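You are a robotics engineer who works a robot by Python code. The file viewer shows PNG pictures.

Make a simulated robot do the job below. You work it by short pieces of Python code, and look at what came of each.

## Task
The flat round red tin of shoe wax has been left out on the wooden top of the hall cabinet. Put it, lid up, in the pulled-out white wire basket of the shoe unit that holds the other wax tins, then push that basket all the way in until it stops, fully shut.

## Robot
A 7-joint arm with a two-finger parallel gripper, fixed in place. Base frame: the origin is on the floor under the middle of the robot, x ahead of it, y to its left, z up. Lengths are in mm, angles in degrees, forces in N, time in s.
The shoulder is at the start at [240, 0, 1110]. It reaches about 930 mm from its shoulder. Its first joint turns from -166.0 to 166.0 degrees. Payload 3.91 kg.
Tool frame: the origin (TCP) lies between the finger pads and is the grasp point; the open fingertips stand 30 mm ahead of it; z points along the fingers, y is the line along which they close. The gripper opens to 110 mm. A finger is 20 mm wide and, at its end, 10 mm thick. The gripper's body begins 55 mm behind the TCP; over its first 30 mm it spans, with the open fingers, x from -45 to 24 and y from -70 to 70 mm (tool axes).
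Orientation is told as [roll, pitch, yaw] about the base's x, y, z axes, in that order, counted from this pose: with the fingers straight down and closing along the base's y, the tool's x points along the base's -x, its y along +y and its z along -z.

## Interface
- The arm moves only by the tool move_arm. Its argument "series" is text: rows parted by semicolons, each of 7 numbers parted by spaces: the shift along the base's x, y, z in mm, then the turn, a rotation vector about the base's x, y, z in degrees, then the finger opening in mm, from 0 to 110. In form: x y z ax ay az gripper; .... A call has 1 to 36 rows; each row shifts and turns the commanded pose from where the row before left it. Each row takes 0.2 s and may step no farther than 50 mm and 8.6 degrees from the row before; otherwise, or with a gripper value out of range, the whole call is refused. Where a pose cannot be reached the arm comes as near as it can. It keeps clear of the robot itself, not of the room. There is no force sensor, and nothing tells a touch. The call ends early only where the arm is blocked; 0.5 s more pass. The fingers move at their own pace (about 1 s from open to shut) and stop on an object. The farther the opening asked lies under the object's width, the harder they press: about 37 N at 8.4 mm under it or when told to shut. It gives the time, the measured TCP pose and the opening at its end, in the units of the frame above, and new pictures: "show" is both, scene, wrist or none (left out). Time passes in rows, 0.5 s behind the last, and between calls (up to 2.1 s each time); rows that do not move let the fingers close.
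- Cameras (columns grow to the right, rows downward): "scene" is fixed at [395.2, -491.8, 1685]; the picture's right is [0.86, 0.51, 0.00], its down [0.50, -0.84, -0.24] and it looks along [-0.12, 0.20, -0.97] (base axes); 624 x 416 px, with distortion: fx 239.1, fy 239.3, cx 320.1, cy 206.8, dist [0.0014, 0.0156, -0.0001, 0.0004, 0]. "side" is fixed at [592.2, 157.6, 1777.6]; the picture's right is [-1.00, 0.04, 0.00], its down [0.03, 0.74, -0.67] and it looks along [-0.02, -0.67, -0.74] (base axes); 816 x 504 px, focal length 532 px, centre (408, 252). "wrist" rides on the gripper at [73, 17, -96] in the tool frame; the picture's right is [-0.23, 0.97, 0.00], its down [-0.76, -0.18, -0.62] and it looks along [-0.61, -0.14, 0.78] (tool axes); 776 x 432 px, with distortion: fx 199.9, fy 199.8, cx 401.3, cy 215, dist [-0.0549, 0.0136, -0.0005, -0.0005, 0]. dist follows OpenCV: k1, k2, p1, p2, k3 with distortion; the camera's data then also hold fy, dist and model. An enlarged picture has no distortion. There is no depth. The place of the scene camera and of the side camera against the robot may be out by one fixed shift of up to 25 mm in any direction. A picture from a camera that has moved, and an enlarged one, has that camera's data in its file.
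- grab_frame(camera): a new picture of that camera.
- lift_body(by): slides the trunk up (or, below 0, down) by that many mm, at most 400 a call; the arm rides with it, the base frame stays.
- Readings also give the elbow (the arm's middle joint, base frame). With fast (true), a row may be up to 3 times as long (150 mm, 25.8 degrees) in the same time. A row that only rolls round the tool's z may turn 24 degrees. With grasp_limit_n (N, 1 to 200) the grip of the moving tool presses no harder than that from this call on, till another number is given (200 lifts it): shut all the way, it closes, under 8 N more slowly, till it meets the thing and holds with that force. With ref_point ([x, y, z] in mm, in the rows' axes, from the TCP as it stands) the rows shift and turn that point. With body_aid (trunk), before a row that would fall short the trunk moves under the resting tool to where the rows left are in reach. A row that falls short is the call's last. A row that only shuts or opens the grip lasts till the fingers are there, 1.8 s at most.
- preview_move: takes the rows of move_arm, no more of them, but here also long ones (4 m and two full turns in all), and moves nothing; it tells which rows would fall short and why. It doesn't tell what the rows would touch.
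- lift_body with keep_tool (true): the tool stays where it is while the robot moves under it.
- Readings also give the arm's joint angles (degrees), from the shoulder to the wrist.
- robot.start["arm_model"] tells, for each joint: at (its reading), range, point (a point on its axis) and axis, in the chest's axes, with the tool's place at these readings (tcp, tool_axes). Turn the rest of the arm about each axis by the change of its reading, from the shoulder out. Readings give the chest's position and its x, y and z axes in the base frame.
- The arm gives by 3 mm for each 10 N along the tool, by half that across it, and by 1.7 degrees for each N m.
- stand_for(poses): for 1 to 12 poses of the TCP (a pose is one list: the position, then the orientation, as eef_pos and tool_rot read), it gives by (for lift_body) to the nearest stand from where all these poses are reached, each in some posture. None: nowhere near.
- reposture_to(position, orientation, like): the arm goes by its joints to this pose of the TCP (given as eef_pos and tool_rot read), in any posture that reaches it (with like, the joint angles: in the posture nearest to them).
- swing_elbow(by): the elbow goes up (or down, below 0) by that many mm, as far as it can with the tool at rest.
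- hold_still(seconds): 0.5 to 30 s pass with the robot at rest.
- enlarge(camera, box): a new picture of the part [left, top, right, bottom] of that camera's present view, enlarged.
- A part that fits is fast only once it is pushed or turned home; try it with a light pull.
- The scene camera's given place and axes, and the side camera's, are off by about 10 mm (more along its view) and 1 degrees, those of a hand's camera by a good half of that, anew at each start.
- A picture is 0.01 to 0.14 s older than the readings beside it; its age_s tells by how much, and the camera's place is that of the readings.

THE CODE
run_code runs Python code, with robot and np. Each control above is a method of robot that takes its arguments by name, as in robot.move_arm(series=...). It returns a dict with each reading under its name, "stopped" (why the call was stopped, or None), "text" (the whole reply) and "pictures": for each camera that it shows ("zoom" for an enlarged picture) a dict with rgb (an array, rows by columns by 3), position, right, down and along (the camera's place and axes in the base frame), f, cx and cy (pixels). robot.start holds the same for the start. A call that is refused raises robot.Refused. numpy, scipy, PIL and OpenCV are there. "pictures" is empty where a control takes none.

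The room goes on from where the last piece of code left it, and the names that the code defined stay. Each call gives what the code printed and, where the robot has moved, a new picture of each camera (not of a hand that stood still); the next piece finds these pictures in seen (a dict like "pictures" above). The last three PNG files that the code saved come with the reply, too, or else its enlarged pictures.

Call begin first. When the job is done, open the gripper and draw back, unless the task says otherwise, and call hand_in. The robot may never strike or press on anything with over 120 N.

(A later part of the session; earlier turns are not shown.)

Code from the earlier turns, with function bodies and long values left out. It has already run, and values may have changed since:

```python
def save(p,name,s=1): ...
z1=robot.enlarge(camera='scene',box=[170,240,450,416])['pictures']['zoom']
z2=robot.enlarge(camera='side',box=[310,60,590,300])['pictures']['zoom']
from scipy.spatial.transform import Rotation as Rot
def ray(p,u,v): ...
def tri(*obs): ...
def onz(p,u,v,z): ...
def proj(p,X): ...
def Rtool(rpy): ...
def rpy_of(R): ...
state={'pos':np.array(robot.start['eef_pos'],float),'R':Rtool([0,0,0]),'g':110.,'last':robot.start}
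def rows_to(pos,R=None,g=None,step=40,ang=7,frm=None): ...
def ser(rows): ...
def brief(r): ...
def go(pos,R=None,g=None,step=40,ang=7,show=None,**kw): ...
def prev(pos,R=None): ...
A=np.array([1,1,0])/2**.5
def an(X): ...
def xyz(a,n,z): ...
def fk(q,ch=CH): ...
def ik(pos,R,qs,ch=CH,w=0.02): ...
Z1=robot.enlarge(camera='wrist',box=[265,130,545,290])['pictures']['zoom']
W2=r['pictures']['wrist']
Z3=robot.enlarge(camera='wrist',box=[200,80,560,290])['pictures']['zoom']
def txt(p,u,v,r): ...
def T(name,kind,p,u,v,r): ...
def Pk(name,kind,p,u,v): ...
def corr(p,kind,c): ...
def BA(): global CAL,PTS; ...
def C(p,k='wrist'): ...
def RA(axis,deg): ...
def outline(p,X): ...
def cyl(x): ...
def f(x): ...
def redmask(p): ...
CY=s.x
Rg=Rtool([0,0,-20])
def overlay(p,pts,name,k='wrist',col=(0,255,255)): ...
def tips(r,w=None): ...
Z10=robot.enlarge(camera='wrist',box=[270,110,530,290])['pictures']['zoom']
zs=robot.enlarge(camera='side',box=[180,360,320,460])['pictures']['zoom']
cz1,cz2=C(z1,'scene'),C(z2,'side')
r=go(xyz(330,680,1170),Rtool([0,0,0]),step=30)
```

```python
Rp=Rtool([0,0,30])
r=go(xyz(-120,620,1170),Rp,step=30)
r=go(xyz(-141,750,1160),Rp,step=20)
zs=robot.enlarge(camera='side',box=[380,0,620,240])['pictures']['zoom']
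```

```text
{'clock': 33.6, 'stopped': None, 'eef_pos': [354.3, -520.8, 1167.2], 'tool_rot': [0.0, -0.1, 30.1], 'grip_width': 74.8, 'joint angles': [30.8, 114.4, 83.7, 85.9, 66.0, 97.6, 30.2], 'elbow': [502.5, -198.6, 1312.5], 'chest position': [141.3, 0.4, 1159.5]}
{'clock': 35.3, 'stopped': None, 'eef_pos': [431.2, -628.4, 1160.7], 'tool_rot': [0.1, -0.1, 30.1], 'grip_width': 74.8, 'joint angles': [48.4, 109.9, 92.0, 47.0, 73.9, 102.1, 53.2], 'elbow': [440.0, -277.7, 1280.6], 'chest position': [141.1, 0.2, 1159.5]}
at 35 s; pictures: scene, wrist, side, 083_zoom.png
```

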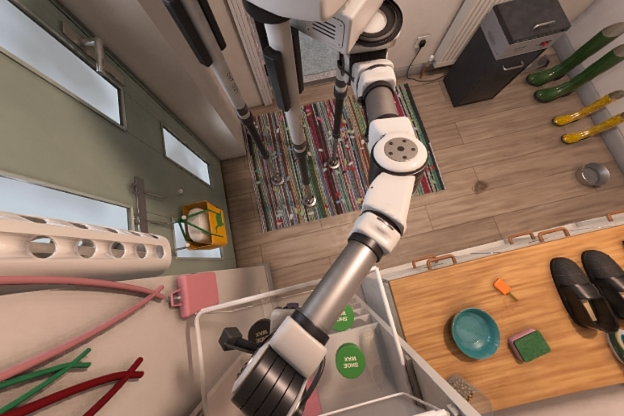

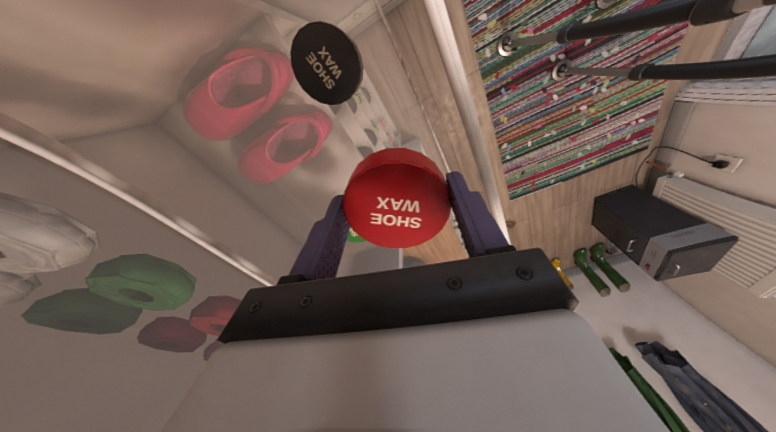

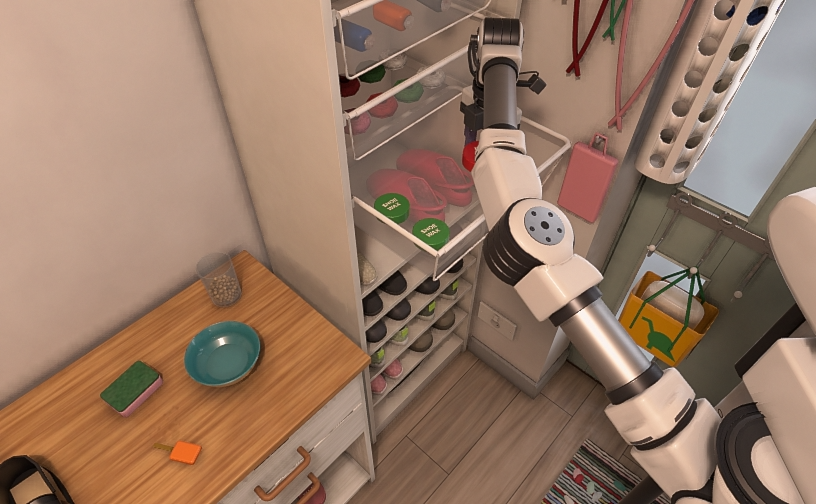

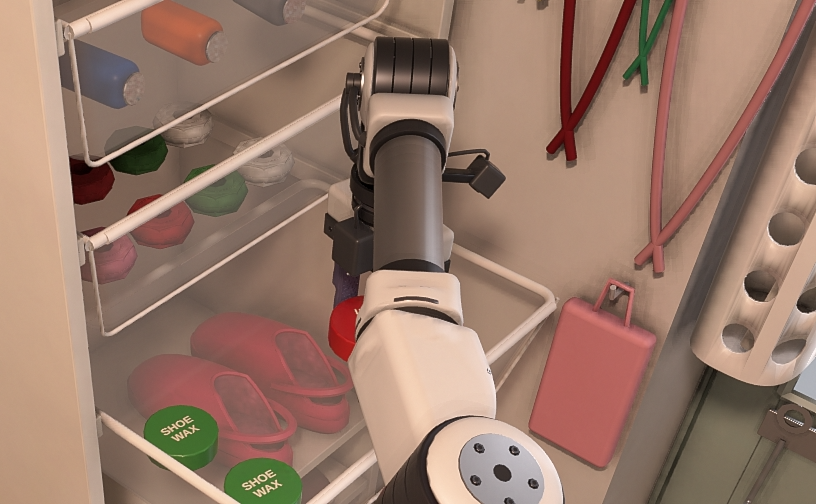

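```python
r=go(xyz(-141,775,1130),Rp,step=15)
r=go(xyz(-141,775,1070),Rp,step=15,show='both')
W=r['pictures']['wrist']
def line(a,b,n=40): return np.linspace(np.array(a,float),np.array(b,float),n)
model=np.r_[line(PTS['rimL'],PTS['rimR']),line(xyz(-307,702,971),xyz(40,703,971)),line(xyz(-345,874,1274),xyz(70,874,1274))]
for k in ('blk','g1','g2'): model=np.r_[model,cyl(np.r_[PTS[k],37,23])[::3]]
Wc=C(W);front=(model-Wc['position'])@Wc['along']>40
overlay(W,model[front],'o.png')
zs=robot.enlarge(camera='scene',box=[180,266,420,416])['pictures']['zoom'];save(zs,'s.png')
zs=robot.enlarge(camera='side',box=[380,20,620,260])['pictures']['zoom'];save(zs,'s2.png')
```

```text
{'clock': 36.4, 'stopped': None, 'eef_pos': [447.6, -646.9, 1129.4], 'tool_rot': [0.0, -0.2, 29.9], 'grip_width': 74.8, 'joint angles': [52.0, 106.8, 94.1, 39.2, 76.2, 100.4, 58.1], 'elbow': [424.3, -292.0, 1261.5], 'chest position': [141.1, 0.3, 1159.5]}
{'clock': 37.5, 'stopped': None, 'eef_pos': [449.3, -648.1, 1069.2], 'tool_rot': [0.0, -0.2, 30.0], 'grip_width': 74.8, 'joint angles': [48.9, 102.5, 95.2, 46.0, 77.5, 95.1, 55.0], 'elbow': [446.0, -287.4, 1233.6], 'chest position': [141.2, 0.2, 1159.5]}
at 38 s; pictures: scene, wrist, side, o.png, s.png, s2.png
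```

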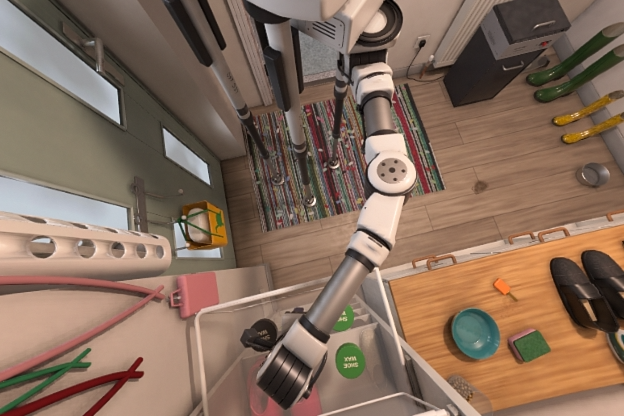

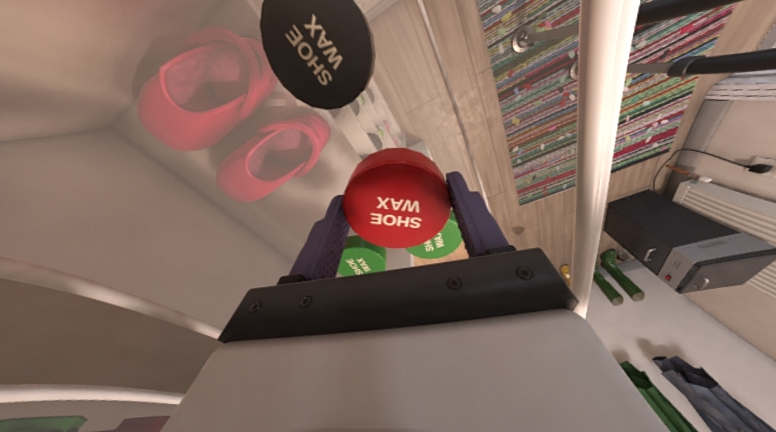

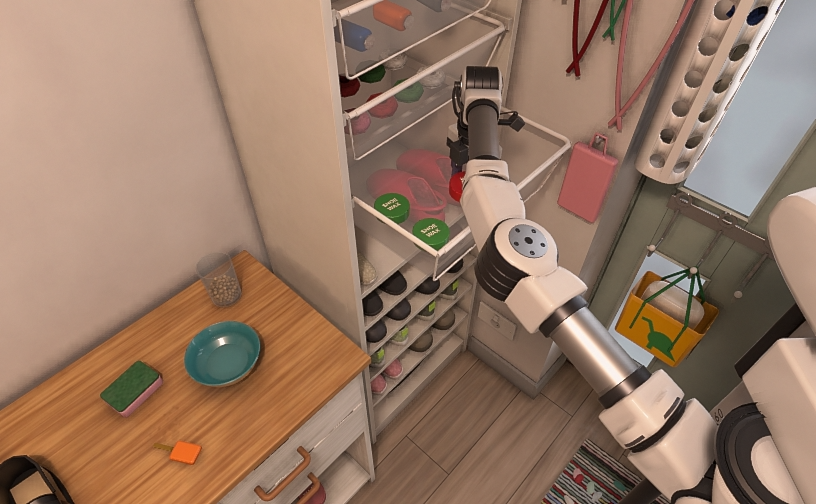

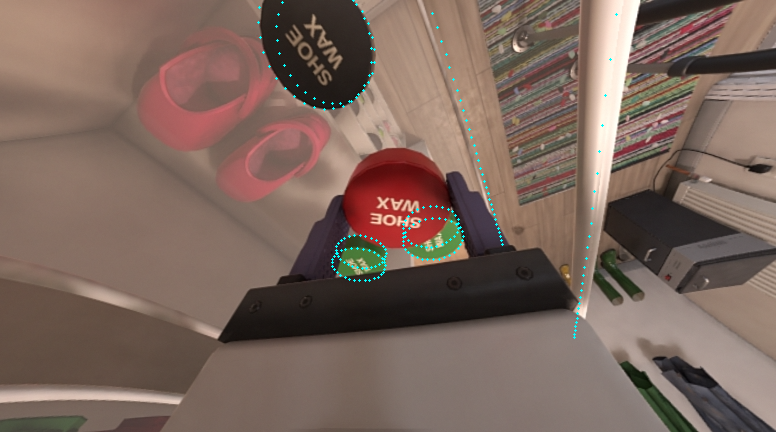

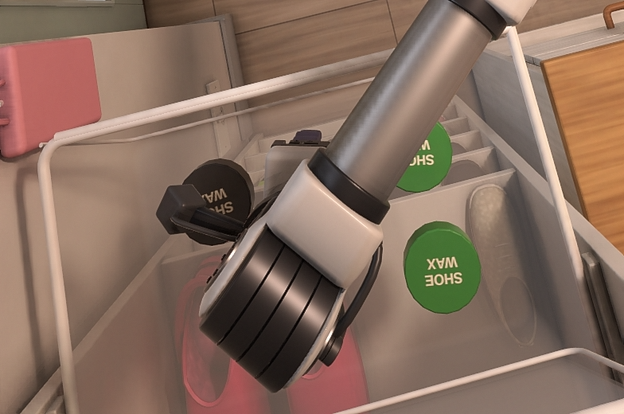

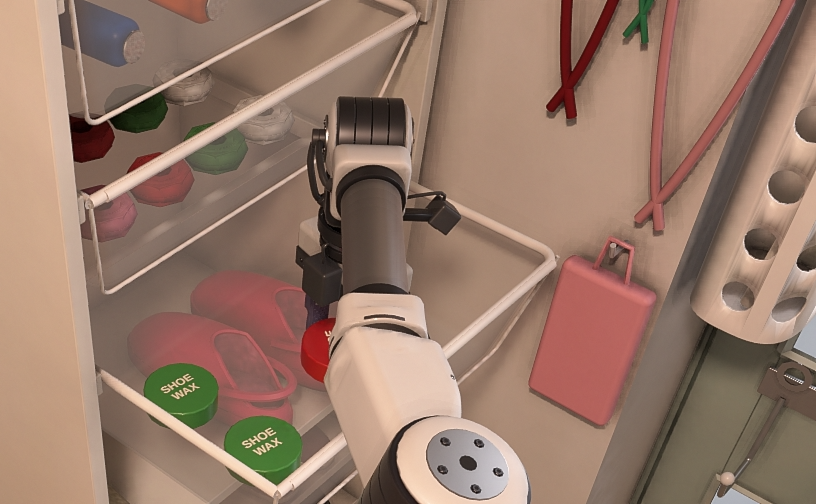

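```python
T('blk','wrist',W,314,50,38)
BA()
r=go(xyz(-141,777,1020),Rp,step=12,show='both')
W=r['pictures']['wrist']
overlay(W,model[(model-C(W)['position'])@C(W)['along']>40],'o.png')
zs=robot.enlarge(camera='scene',box=[180,266,420,416])['pictures']['zoom'];save(zs,'s.png')
zs=robot.enlarge(camera='side',box=[380,60,580,260])['pictures']['zoom'];save(zs,'s2.png')
```

```text
{'wrist': [0.6, -6.95, -5.07, -0.2, 0.46, -0.09], 'scene': [11.41, 0.27, 13.76, -1.3, 0.11, -0.66], 'side': [-12.06, 3.78, 4.78, -0.78, 0.25, 0.02]}
blk [ 378.9 -726.8  992. ] [-246.1  781.8  992. ] [1.4 2.  4.4] [0.3, 0.2, 0.8, 0.1, 1.2, 0.4]
cab [ 657.5 -418.3  774.5] [169.1 760.8 774.5] [1.8 1.7 3.3] [0.2, 0.4, 2.4, 1.1, 3.0, 1.0]
g1 [ 527.4 -580.   991.8] [-37.2 783.1 991.8] [2.  1.7 4.2] [0.2, 0.2, 0.8, 0.6, 0.5]
g2 [ 605.1 -659.7  991.2] [-38.6 894.3 991.2] [2.6 2.7 4.5] [0.3, 0.1, 0.6, 0.6]
key [1063.7 -244.6  782.1] [579.2 925.2 782.1] [4.2 1.6 3.7] [0.2, 0.3, 0.9, 0.6, 0.7, 0.8]
red [ 883.7 -284.9  802.9] [423.4 826.3 802.9] [1.4 1.2 2.2] [0.3, 0.6, 0.7, 0.5, 0.9, 0.7, 1.1, 0.1, 1.2, 1.3]
rimL [ 234.3 -723.1 1089.7] [-345.6  677.  1089.7] [2.3 3.6 4.5] [0.4, 0.1, 0.6, 1.0, 0.3]
rimR [ 529.  -430.9 1090.3] [  69.4  678.7 1090.3] [2.1 1.3 3.5] [0.5, 0.7, 0.8, 0.6, 0.4]
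{'clock': 38.9, 'stopped': None, 'eef_pos': [451.4, -647.9, 1020.3], 'tool_rot': [0.0, -0.2, 30.0], 'grip_width': 74.8, 'joint angles': [47.7, 99.0, 96.5, 48.7, 79.0, 91.1, 53.9], 'elbow': [455.5, -287.1, 1211.8], 'chest position': [141.2, 0.1, 1159.5]}
at 39 s; pictures: scene, wrist, side, o.png, s.png, s2.png
```

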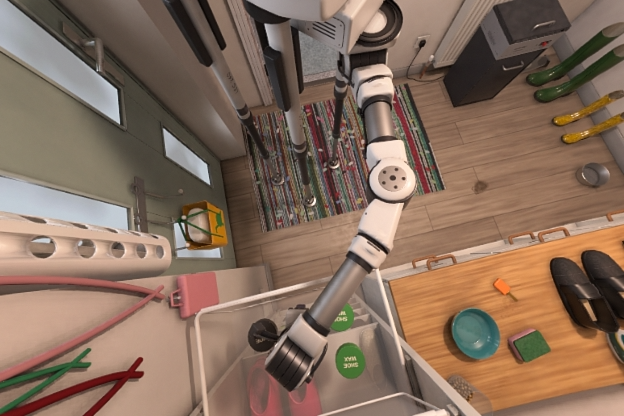

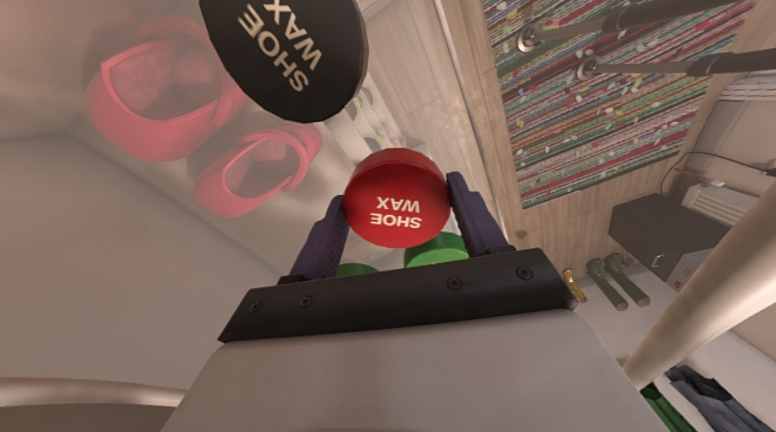

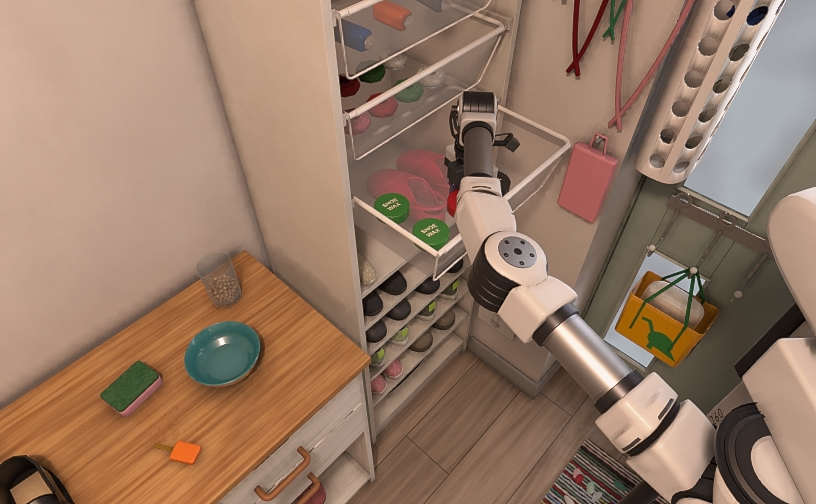

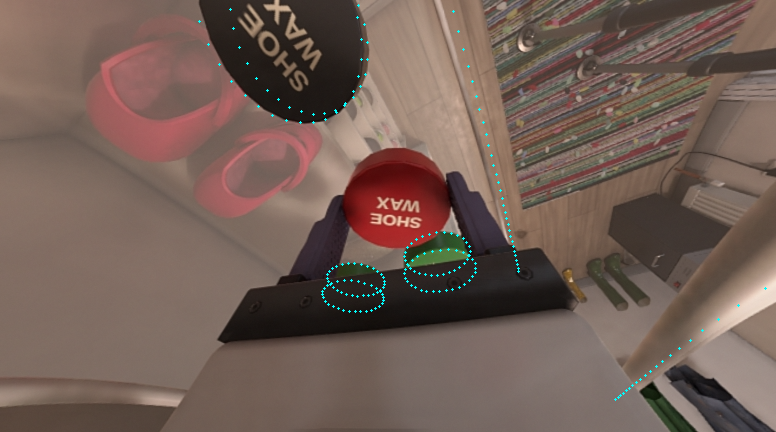

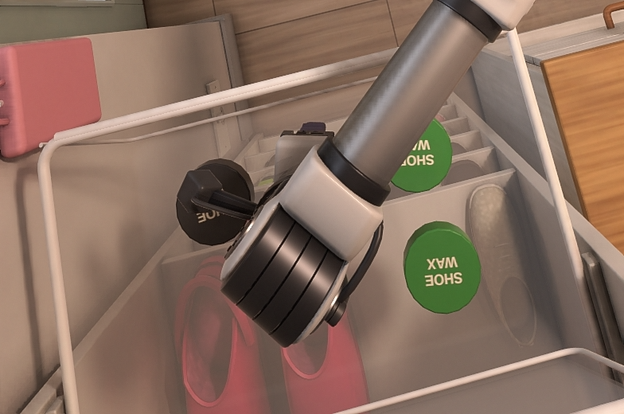

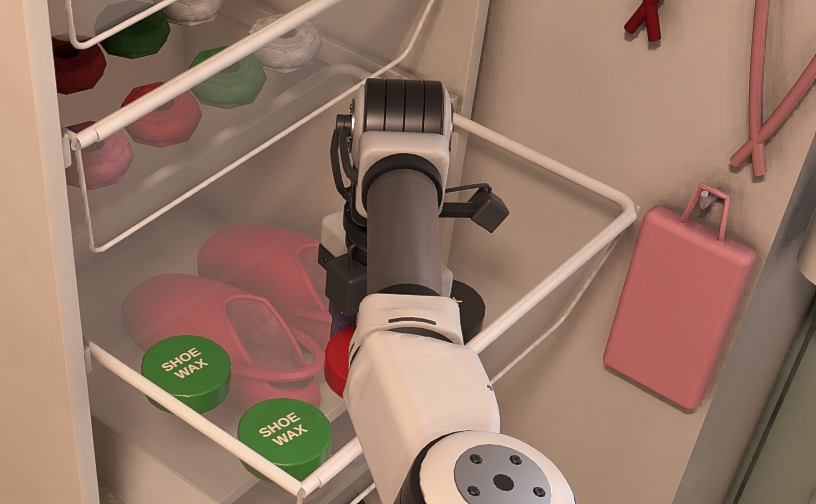

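```python
for z in (1008,1005,1003,1001,999):
    r=go(xyz(-141,777,z),Rp,step=5,show='wrist')
    print(z,r['eef_pos'][2]-z,txt(r['pictures']['wrist'],396,212,32))
    if r['eef_pos'][2]-z>1.8: break
```

```text
{'clock': 39.9, 'stopped': None, 'eef_pos': [450.7, -647.8, 1009.2], 'tool_rot': [0.0, -0.2, 30.0], 'grip_width': 74.8, 'joint angles': [47.4, 98.1, 96.9, 49.4, 79.4, 90.2, 53.6], 'elbow': [455.2, -285.3, 1207.7], 'chest position': [141.1, 0.3, 1159.5]}
1008 1.2000000000000455 (np.float64(396.39742861274516), np.float64(213.7560410218358))
{'clock': 40.5, 'stopped': None, 'eef_pos': [451.5, -648.4, 1005.9], 'tool_rot': [0.0, -0.2, 30.0], 'grip_width': 74.8, 'joint angles': [47.4, 97.9, 97.0, 49.4, 79.6, 89.9, 53.6], 'elbow': [455.3, -287.7, 1203.7], 'chest position': [141.2, 0.2, 1159.5]}
1005 0.8999999999999773 (np.float64(396.3758352898681), np.float64(213.74091565829872))
{'clock': 40.9, 'stopped': None, 'eef_pos': [449.7, -647.8, 1003.9], 'tool_rot': [0.0, -0.2, 30.0], 'grip_width': 74.8, 'joint angles': [47.5, 97.8, 97.0, 49.4, 79.6, 89.8, 53.5], 'elbow': [455.1, -285.2, 1202.2], 'chest position': [141.1, 0.3, 1159.5]}
1003 0.8999999999999773 (np.float64(396.37140354951447), np.float64(213.7452189557388))
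{'clock': 41.3, 'stopped': None, 'eef_pos': [449.8, -647.8, 1003.8], 'tool_rot': [0.2, 0.1, 30.0], 'grip_width': 74.8, 'joint angles': [47.5, 97.7, 97.0, 49.2, 79.6, 89.8, 53.7], 'elbow': [455.1, -285.2, 1202.2], 'chest position': [140.9, 0.6, 1159.6]}
1001 2.7999999999999545 (np.float64(396.35601584108423), np.float64(213.76978860732737))
at 41 s; pictures: scene, wrist, side
```

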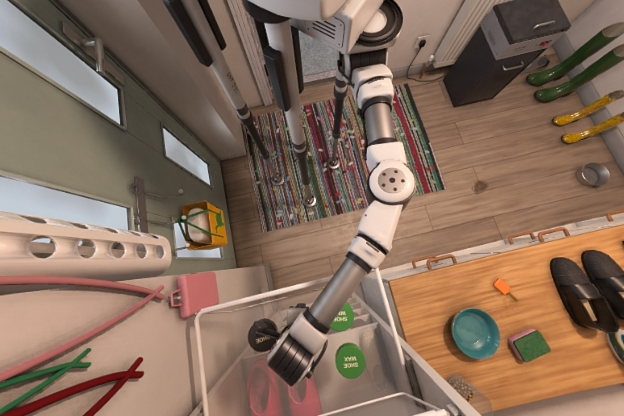

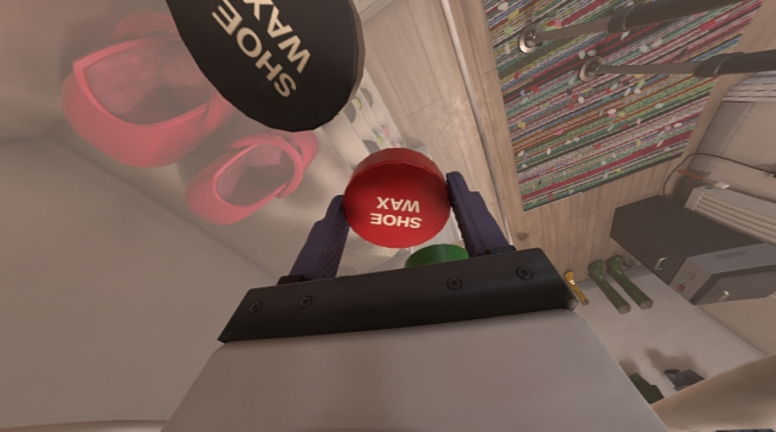

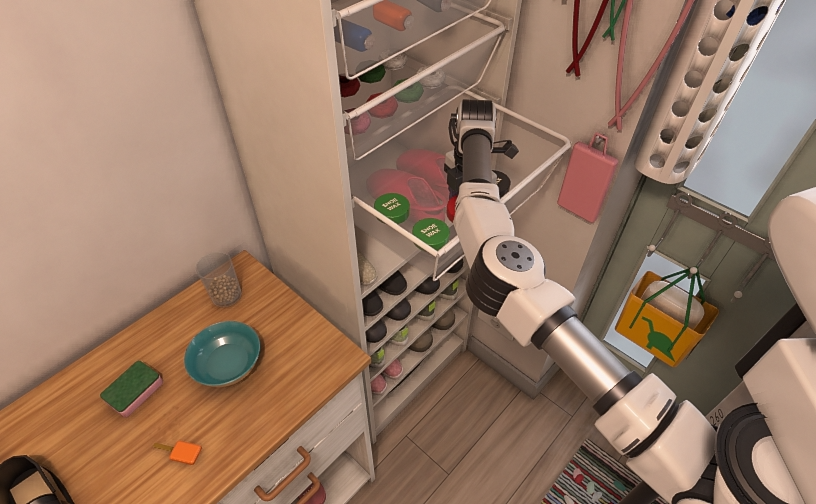

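```python
r=go(xyz(-141,777,1003),Rp)
r=go(state['pos'],Rp,g=92)
r=robot.hold_still(seconds=0.5);brief(r)
r=go(xyz(-141,777,1060),Rp,step=12)
r=go(xyz(-141,770,1130),Rp,step=20)
r=go(xyz(-141,745,1165),Rp,step=20)
```

```text
{'clock': 41.7, 'stopped': None, 'eef_pos': [450.6, -648.3, 1005.1], 'tool_rot': [0.1, 0.1, 30.0], 'grip_width': 74.8, 'joint angles': [47.7, 97.6, 97.0, 48.8, 79.5, 89.9, 53.9], 'elbow': [456.7, -290.2, 1200.6], 'chest position': [140.9, 0.5, 1159.5]}
{'clock': 42.5, 'stopped': None, 'eef_pos': [451.1, -649.2, 1002.9], 'tool_rot': [0.1, 0.0, 30.0], 'grip_width': 92.2, 'joint angles': [47.7, 97.6, 97.0, 49.0, 79.6, 89.8, 53.8], 'elbow': [456.7, -290.2, 1200.6], 'chest position': [141.1, 0.3, 1159.4]}
{'clock': 43.0, 'stopped': None, 'eef_pos': [451.0, -649.2, 1003.0], 'tool_rot': [0.1, 0.0, 30.0], 'grip_width': 92.2, 'joint angles': [47.7, 97.6, 97.0, 49.0, 79.6, 89.8, 53.8], 'elbow': [456.7, -290.2, 1200.6], 'chest position': [141.1, 0.3, 1159.5]}
{'clock': 44.4, 'stopped': None, 'eef_pos': [450.5, -646.9, 1062.4], 'tool_rot': [0.1, 0.0, 30.0], 'grip_width': 92.2, 'joint angles': [48.6, 101.8, 95.1, 46.3, 77.8, 94.5, 55.1], 'elbow': [449.2, -289.5, 1230.6], 'chest position': [141.0, 0.3, 1159.5]}
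{'clock': 45.8, 'stopped': None, 'eef_pos': [445.1, -643.1, 1130.6], 'tool_rot': [0.1, 0.1, 30.0], 'grip_width': 92.2, 'joint angles': [50.6, 106.9, 93.3, 41.9, 76.1, 100.4, 56.6], 'elbow': [428.6, -290.8, 1263.7], 'chest position': [141.1, 0.3, 1159.5]}
{'clock': 46.9, 'stopped': None, 'eef_pos': [428.5, -626.1, 1167.8], 'tool_rot': [0.0, -0.1, 30.1], 'grip_width': 92.2, 'joint angles': [48.4, 110.2, 91.2, 47.1, 74.1, 102.7, 52.9], 'elbow': [441.7, -275.7, 1283.0], 'chest position': [141.1, 0.2, 1159.5]}
at 47 s; pictures: scene, wrist, side
```

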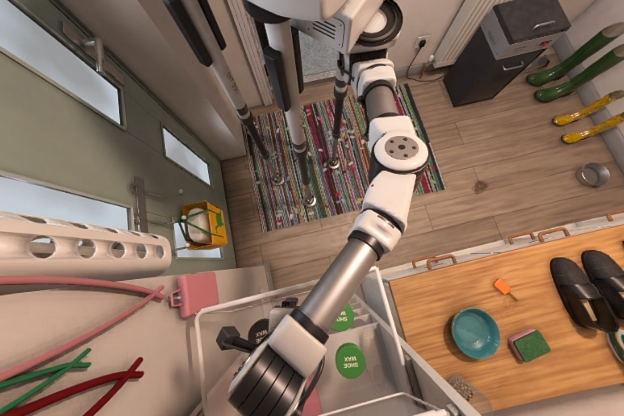

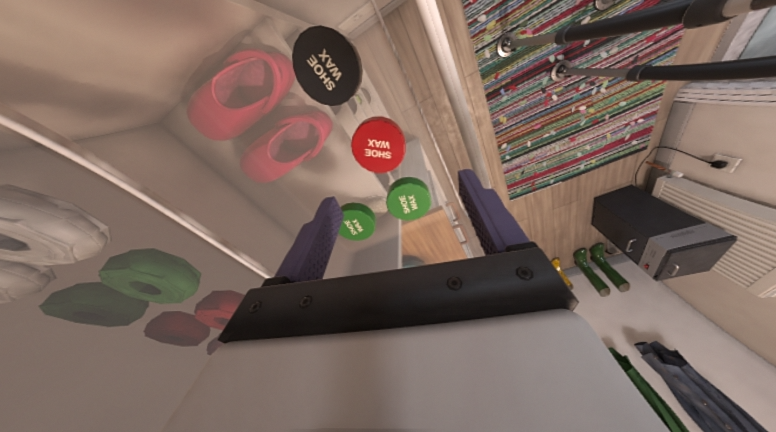

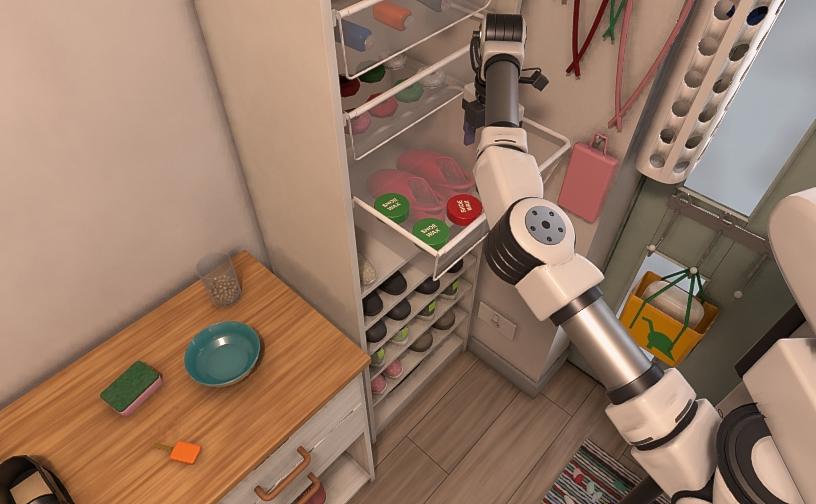

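```python
r=go(xyz(-125,600,1175),Rtool([0,0,-45]),step=30,g=50)
def chain(wps):
    rows=[];f=(state['pos'],state['R'])
    for p,R in wps: rows+=rows_to(p,R,step=45,ang=8,frm=f);f=(np.array(p,float),R)
    return rows
for pit in (90,80,70):
    Rh=RA(A,-pit)@Rtool([0,0,-45]); print(pit,Rh[:,2],Rh[:,0],rpy_of(Rh))
    wps=[(xyz(-130,600,1090),Rh),(xyz(-130,860,1090),Rh)]
    print(robot.preview_move(series=ser(chain(wps)))['text'])
    q=np.array(r['joint angles']);ch=np.array(r['chest position']);p=state['pos'].copy();R=state['R'].copy()
    for i,row in enumerate(chain(wps)):
        p=p+row[:3];R=Rot.from_rotvec(row[3:6],degrees=True).as_matrix()@R
        q,e=ik(p,R,q,ch,w=.05)
        if i%3==2: print(an(p),q,round(e,1),an(fk(q,ch)[2][3]))
```

```text
{'clock': 49.7, 'stopped': None, 'eef_pos': [337.0, -511.4, 1176.1], 'tool_rot': [0.1, 0.1, -44.8], 'grip_width': 49.7, 'joint angles': [31.9, 109.4, 76.6, 88.3, 70.4, 103.3, 100.0], 'elbow': [510.6, -208.6, 1289.0], 'chest position': [141.1, 0.3, 1159.5]}
solution.py:74: UserWarning: Gimbal lock detected. Setting third angle to zero since it is not possible to uniquely determine all angles.
90 [ 0.7 -0.7 -0. ] [ 0.  0. -1.] [-45. -90.   0.]
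every row is in reach
[-126.3  600.  1153.8] [ 28.2 112.8  79.4 104.8  87.8  93.8  90.5] 0.0 [ 232.5  495.6 1305.1]
[-127.5  600.  1132.5] [ 28.2 116.3  86.4 118.5 109.1  90.7  76.1] 0.0 [ 230.   488.4 1321.2]
[-128.8  600.  1111.3] [ 34.1 118.2  99.7 126.9 133.   97.4  60.4] 0.0 [ 197.2  491.1 1324.4]
[-130.  600. 1090.] [ 44.5 116.1 117.9 127.5 155.4 112.1  49.5] 0.0 [ 142.3  501.  1303.3]
[-130.  730. 1090.] [ 40.7 115.4 122.1 110.1 161.2  92.1  53.2] 0.0 [ 165.9  504.8 1297.1]
[-130.  860. 1090.] [ 43.1 110.5 126.2  86.  164.   72.7  56.5] 0.0 [ 153.5  515.5 1266.1]
80 [ 0.7 -0.7 -0.2] [-0.1  0.1 -1. ] [  0. -80. -45.]
every row is in reach
[-126.5  600.  1149.5] [ 28.1 112.8  79.9 106.   89.3  93.2  89.5] 0.0 [ 233.2  495.5 1304.9]
[-128.  600. 1124.] [ 28.8 116.3  88.4 120.2 112.9  90.9  73.4] 0.0 [ 226.5  489.8 1319.7]
[-129.5  600.  1098.5] [ 36.5 117.2 104.2 127.6 138.7 100.3  57.1] 0.0 [ 184.6  495.8 1316.6]
[-130.   686.7 1090. ] [ 37.1 116.  113.6 117.  151.2  92.5  57.6] 0.0 [ 183.8  501.3 1304.8]
[-130.   816.7 1090. ] [ 38.  111.9 117.3  95.2 154.7  74.3  64.3] 0.0 [ 181.1  511.7 1278.6]
70 [ 0.7 -0.7 -0.3] [-0.2  0.2 -0.9] [  0. -70. -45.]
every row is in reach
[-126.7  600.  1146.7] [ 28.2 112.5  80.1 105.8  89.   93.2  89.7] 0.0 [ 233.   496.5 1302.9]
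[-128.3  600.  1118.3] [ 28.9 115.6  88.6 119.8 112.2  90.6  73.8] 0.0 [ 226.6  491.6 1316. ]
[-130.  600. 1090.] [ 36.4 116.3 104.1 127.3 137.8  99.5  57.5] 0.0 [ 185.7  498.1 1311.6]
[-130.  730. 1090.] [ 33.6 114.  108.4 109.2 143.1  82.   67.4] 0.0 [ 203.6  503.7 1295.9]
[-130.  860. 1090.] [ 37.6 108.6 111.8  84.4 144.1  65.3  78.2] 0.0 [ 182.7  516.9 1262.1]
at 50 s; pictures: scene, wrist, side
```

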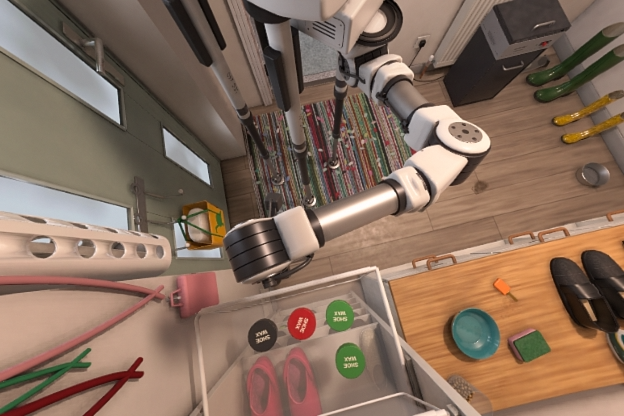

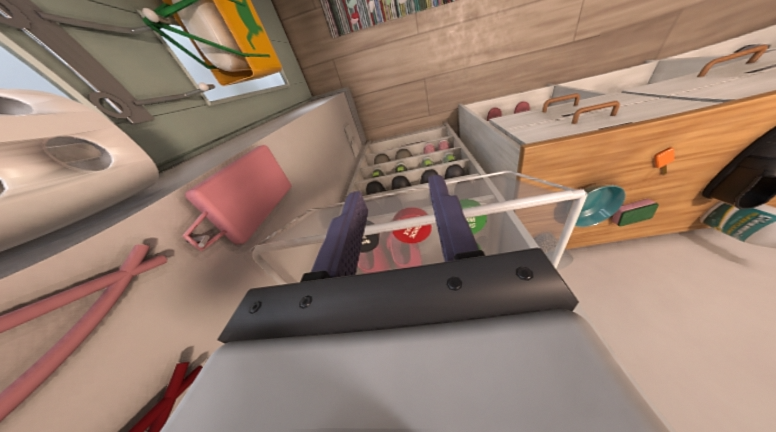

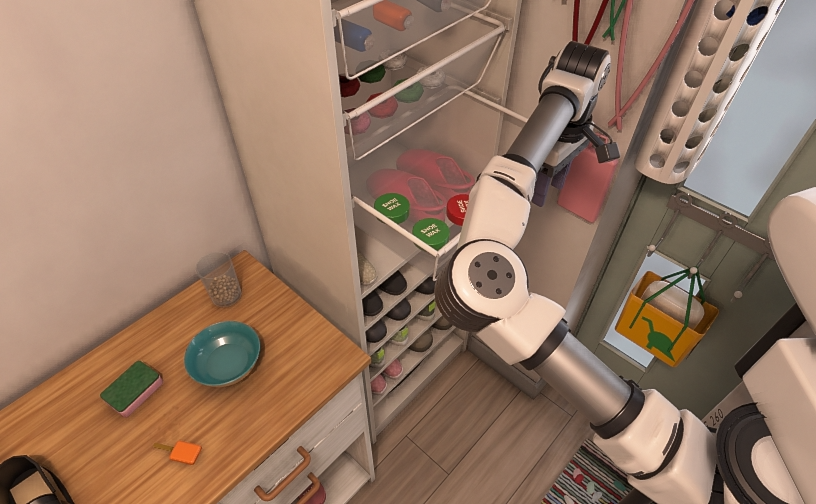

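```python
Rh=RA(A,-78)@Rtool([0,0,-45])
r=go(xyz(-135,590,1130),Rh,ang=5)
r=go(xyz(-135,605,1096),Rh,step=15,show='both')
W=r['pictures']['wrist']
overlay(W,np.r_[model[(model-C(W)['position'])@C(W)['along']>40],tips(r)],'o.png')
ZA=robot.enlarge(camera='wrist',box=[250,100,550,290])['pictures']['zoom'];save(ZA,'za.png')
zs=robot.enlarge(camera='scene',box=[180,216,420,376])['pictures']['zoom'];save(zs,'s.png')
```

```text
{'clock': 53.3, 'stopped': None, 'eef_pos': [321.7, -513.4, 1131.5], 'tool_rot': [0.2, -78.0, -45.1], 'grip_width': 49.7, 'joint angles': [37.0, 117.3, 101.6, 128.6, 142.2, 106.1, 59.1], 'elbow': [478.0, -220.5, 1318.6], 'chest position': [141.1, 0.2, 1159.3]}
{'clock': 54.4, 'stopped': None, 'eef_pos': [333.0, -523.3, 1096.3], 'tool_rot': [0.2, -78.0, -45.1], 'grip_width': 49.7, 'joint angles': [38.6, 114.5, 107.1, 126.9, 146.3, 104.9, 56.9], 'elbow': [479.0, -234.3, 1298.9], 'chest position': [141.0, 0.4, 1159.3]}
at 54 s; pictures: scene, wrist, side, o.png, za.png, s.png
```

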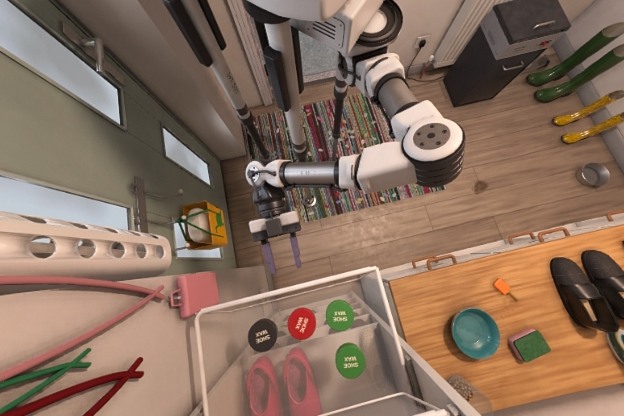

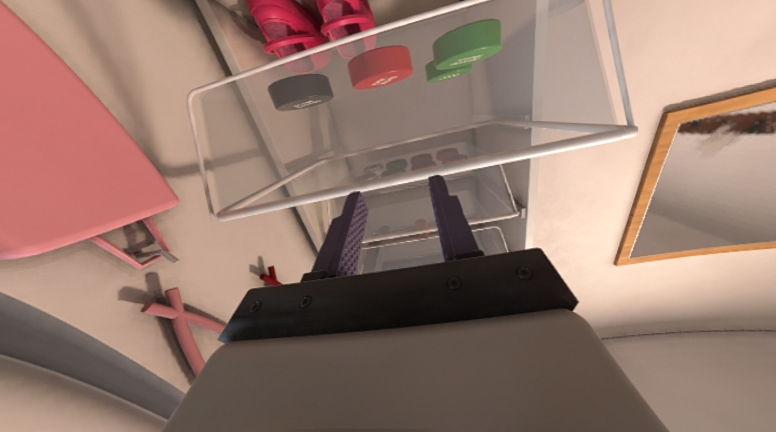

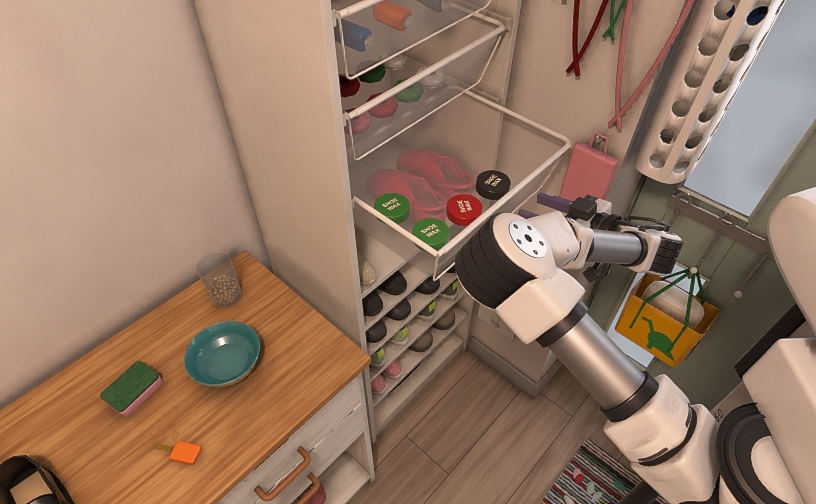

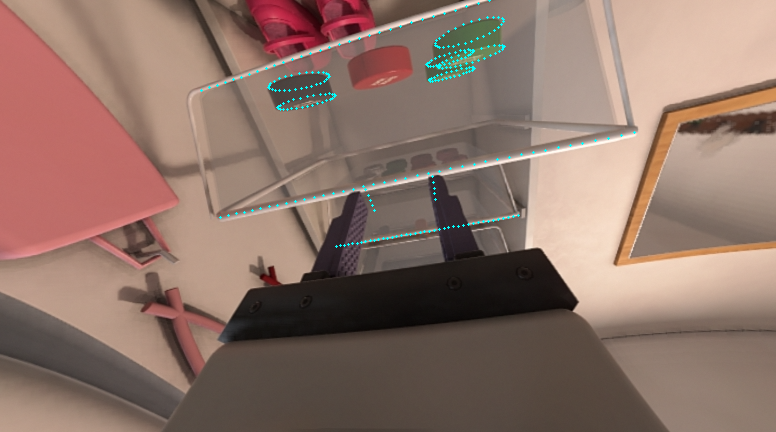

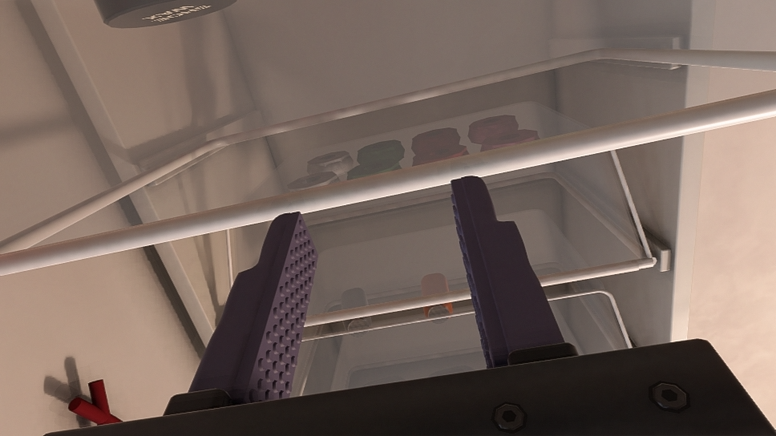

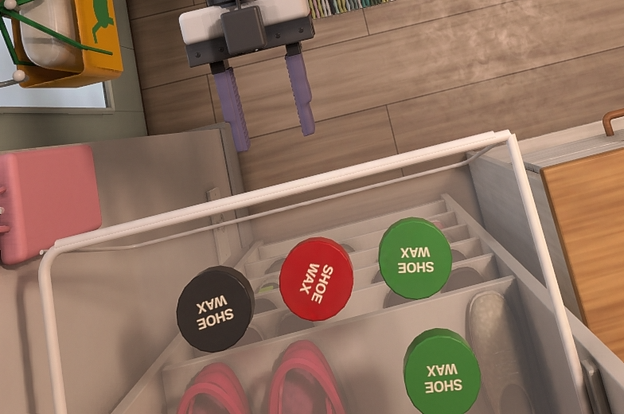

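```python
r=go(xyz(-135,632,1095),Rh,step=8)
r=go(xyz(-135,650,1095),Rh,step=3)
r=go(xyz(-135,690,1095),Rh,step=6,show='both');print(an(r['eef_pos']))
ZA=robot.enlarge(camera='wrist',box=[250,100,550,290])['pictures']['zoom']
zs=robot.enlarge(camera='scene',box=[180,256,420,416])['pictures']['zoom']
```

```text
{'clock': 55.6, 'stopped': None, 'eef_pos': [352.4, -541.5, 1093.9], 'tool_rot': [0.4, -77.9, -45.2], 'grip_width': 49.7, 'joint angles': [37.2, 114.6, 108.2, 123.8, 147.8, 100.7, 58.3], 'elbow': [483.4, -225.0, 1296.1], 'chest position': [141.1, 0.3, 1159.3]}
{'clock': 57.2, 'stopped': None, 'eef_pos': [363.6, -554.8, 1095.7], 'tool_rot': [0.0, -78.0, -44.9], 'grip_width': 49.7, 'joint angles': [36.7, 114.5, 108.7, 121.4, 148.7, 97.9, 59.3], 'elbow': [485.3, -224.1, 1297.4], 'chest position': [141.0, 0.4, 1159.3]}
{'clock': 58.9, 'stopped': None, 'eef_pos': [393.3, -583.5, 1095.3], 'tool_rot': [0.1, -77.8, -45.1], 'grip_width': 49.7, 'joint angles': [35.6, 113.2, 109.5, 115.7, 150.7, 92.5, 62.2], 'elbow': [490.7, -223.8, 1294.7], 'chest position': [140.9, 0.2, 1160.2]}
[-134.5  690.7 1095.3]
at 59 s; pictures: scene, wrist, side, 119_zoom.png, 120_zoom.png
```

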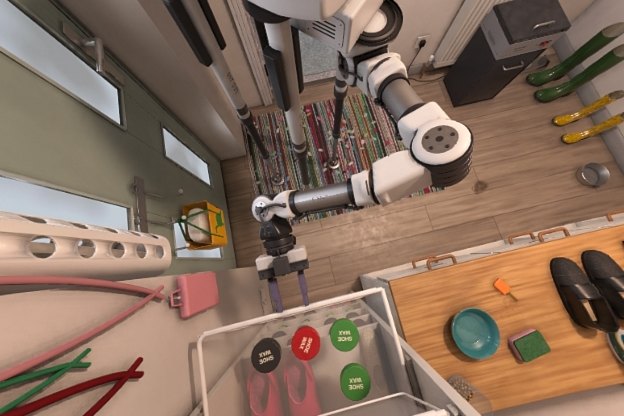

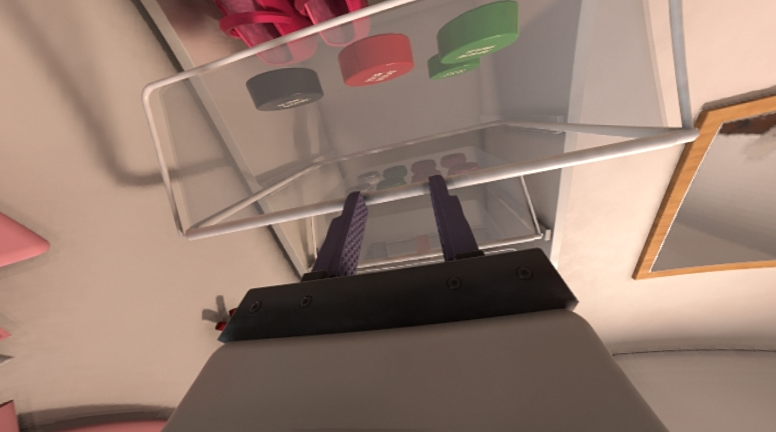

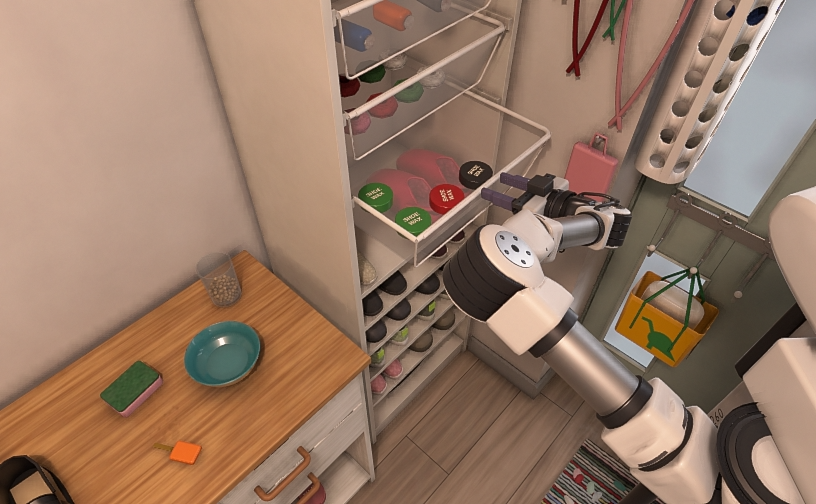

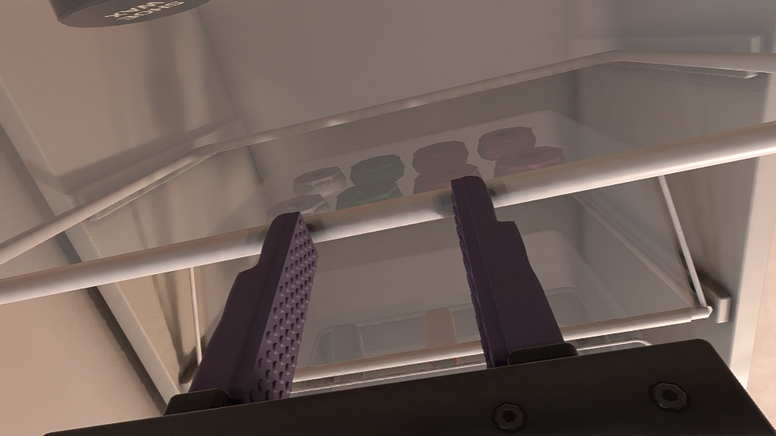

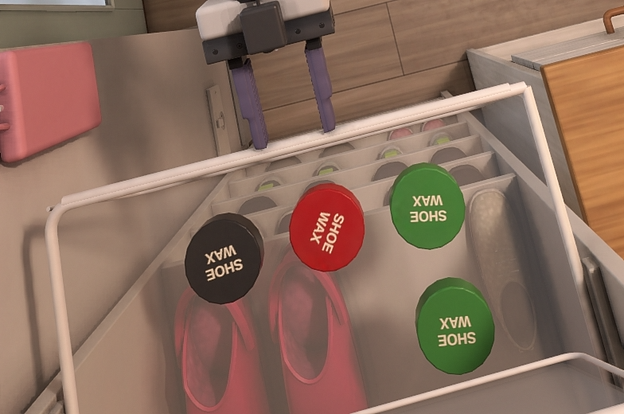

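```python
r=go(xyz(-135,750,1095),Rh,step=7);print(an(r['eef_pos']))
r=go(xyz(-135,810,1095),Rh,step=6,show='both');print(an(r['eef_pos']))
ZA=robot.enlarge(camera='wrist',box=[250,100,550,290])['pictures']['zoom']
zs=robot.enlarge(camera='side',box=[320,60,540,260])['pictures']['zoom']
```

```text
{'clock': 61.1, 'stopped': None, 'eef_pos': [435.9, -624.5, 1096.5], 'tool_rot': [0.4, -77.9, -45.4], 'grip_width': 49.6, 'joint angles': [35.3, 112.0, 111.2, 106.6, 152.5, 84.0, 65.4], 'elbow': [497.9, -222.6, 1282.7], 'chest position': [140.9, 0.2, 1160.2]}
[-133.4  749.8 1096.5]
{'clock': 63.7, 'stopped': None, 'eef_pos': [476.4, -668.1, 1098.3], 'tool_rot': [0.5, -77.8, -45.3], 'grip_width': 49.7, 'joint angles': [36.5, 110.1, 112.6, 95.6, 153.4, 75.5, 69.0], 'elbow': [498.1, -230.0, 1272.4], 'chest position': [140.9, 0.2, 1160.2]}
[-135.6  809.3 1098.3]
at 64 s; pictures: scene, wrist, side, 124_zoom.png, 125_zoom.png
```

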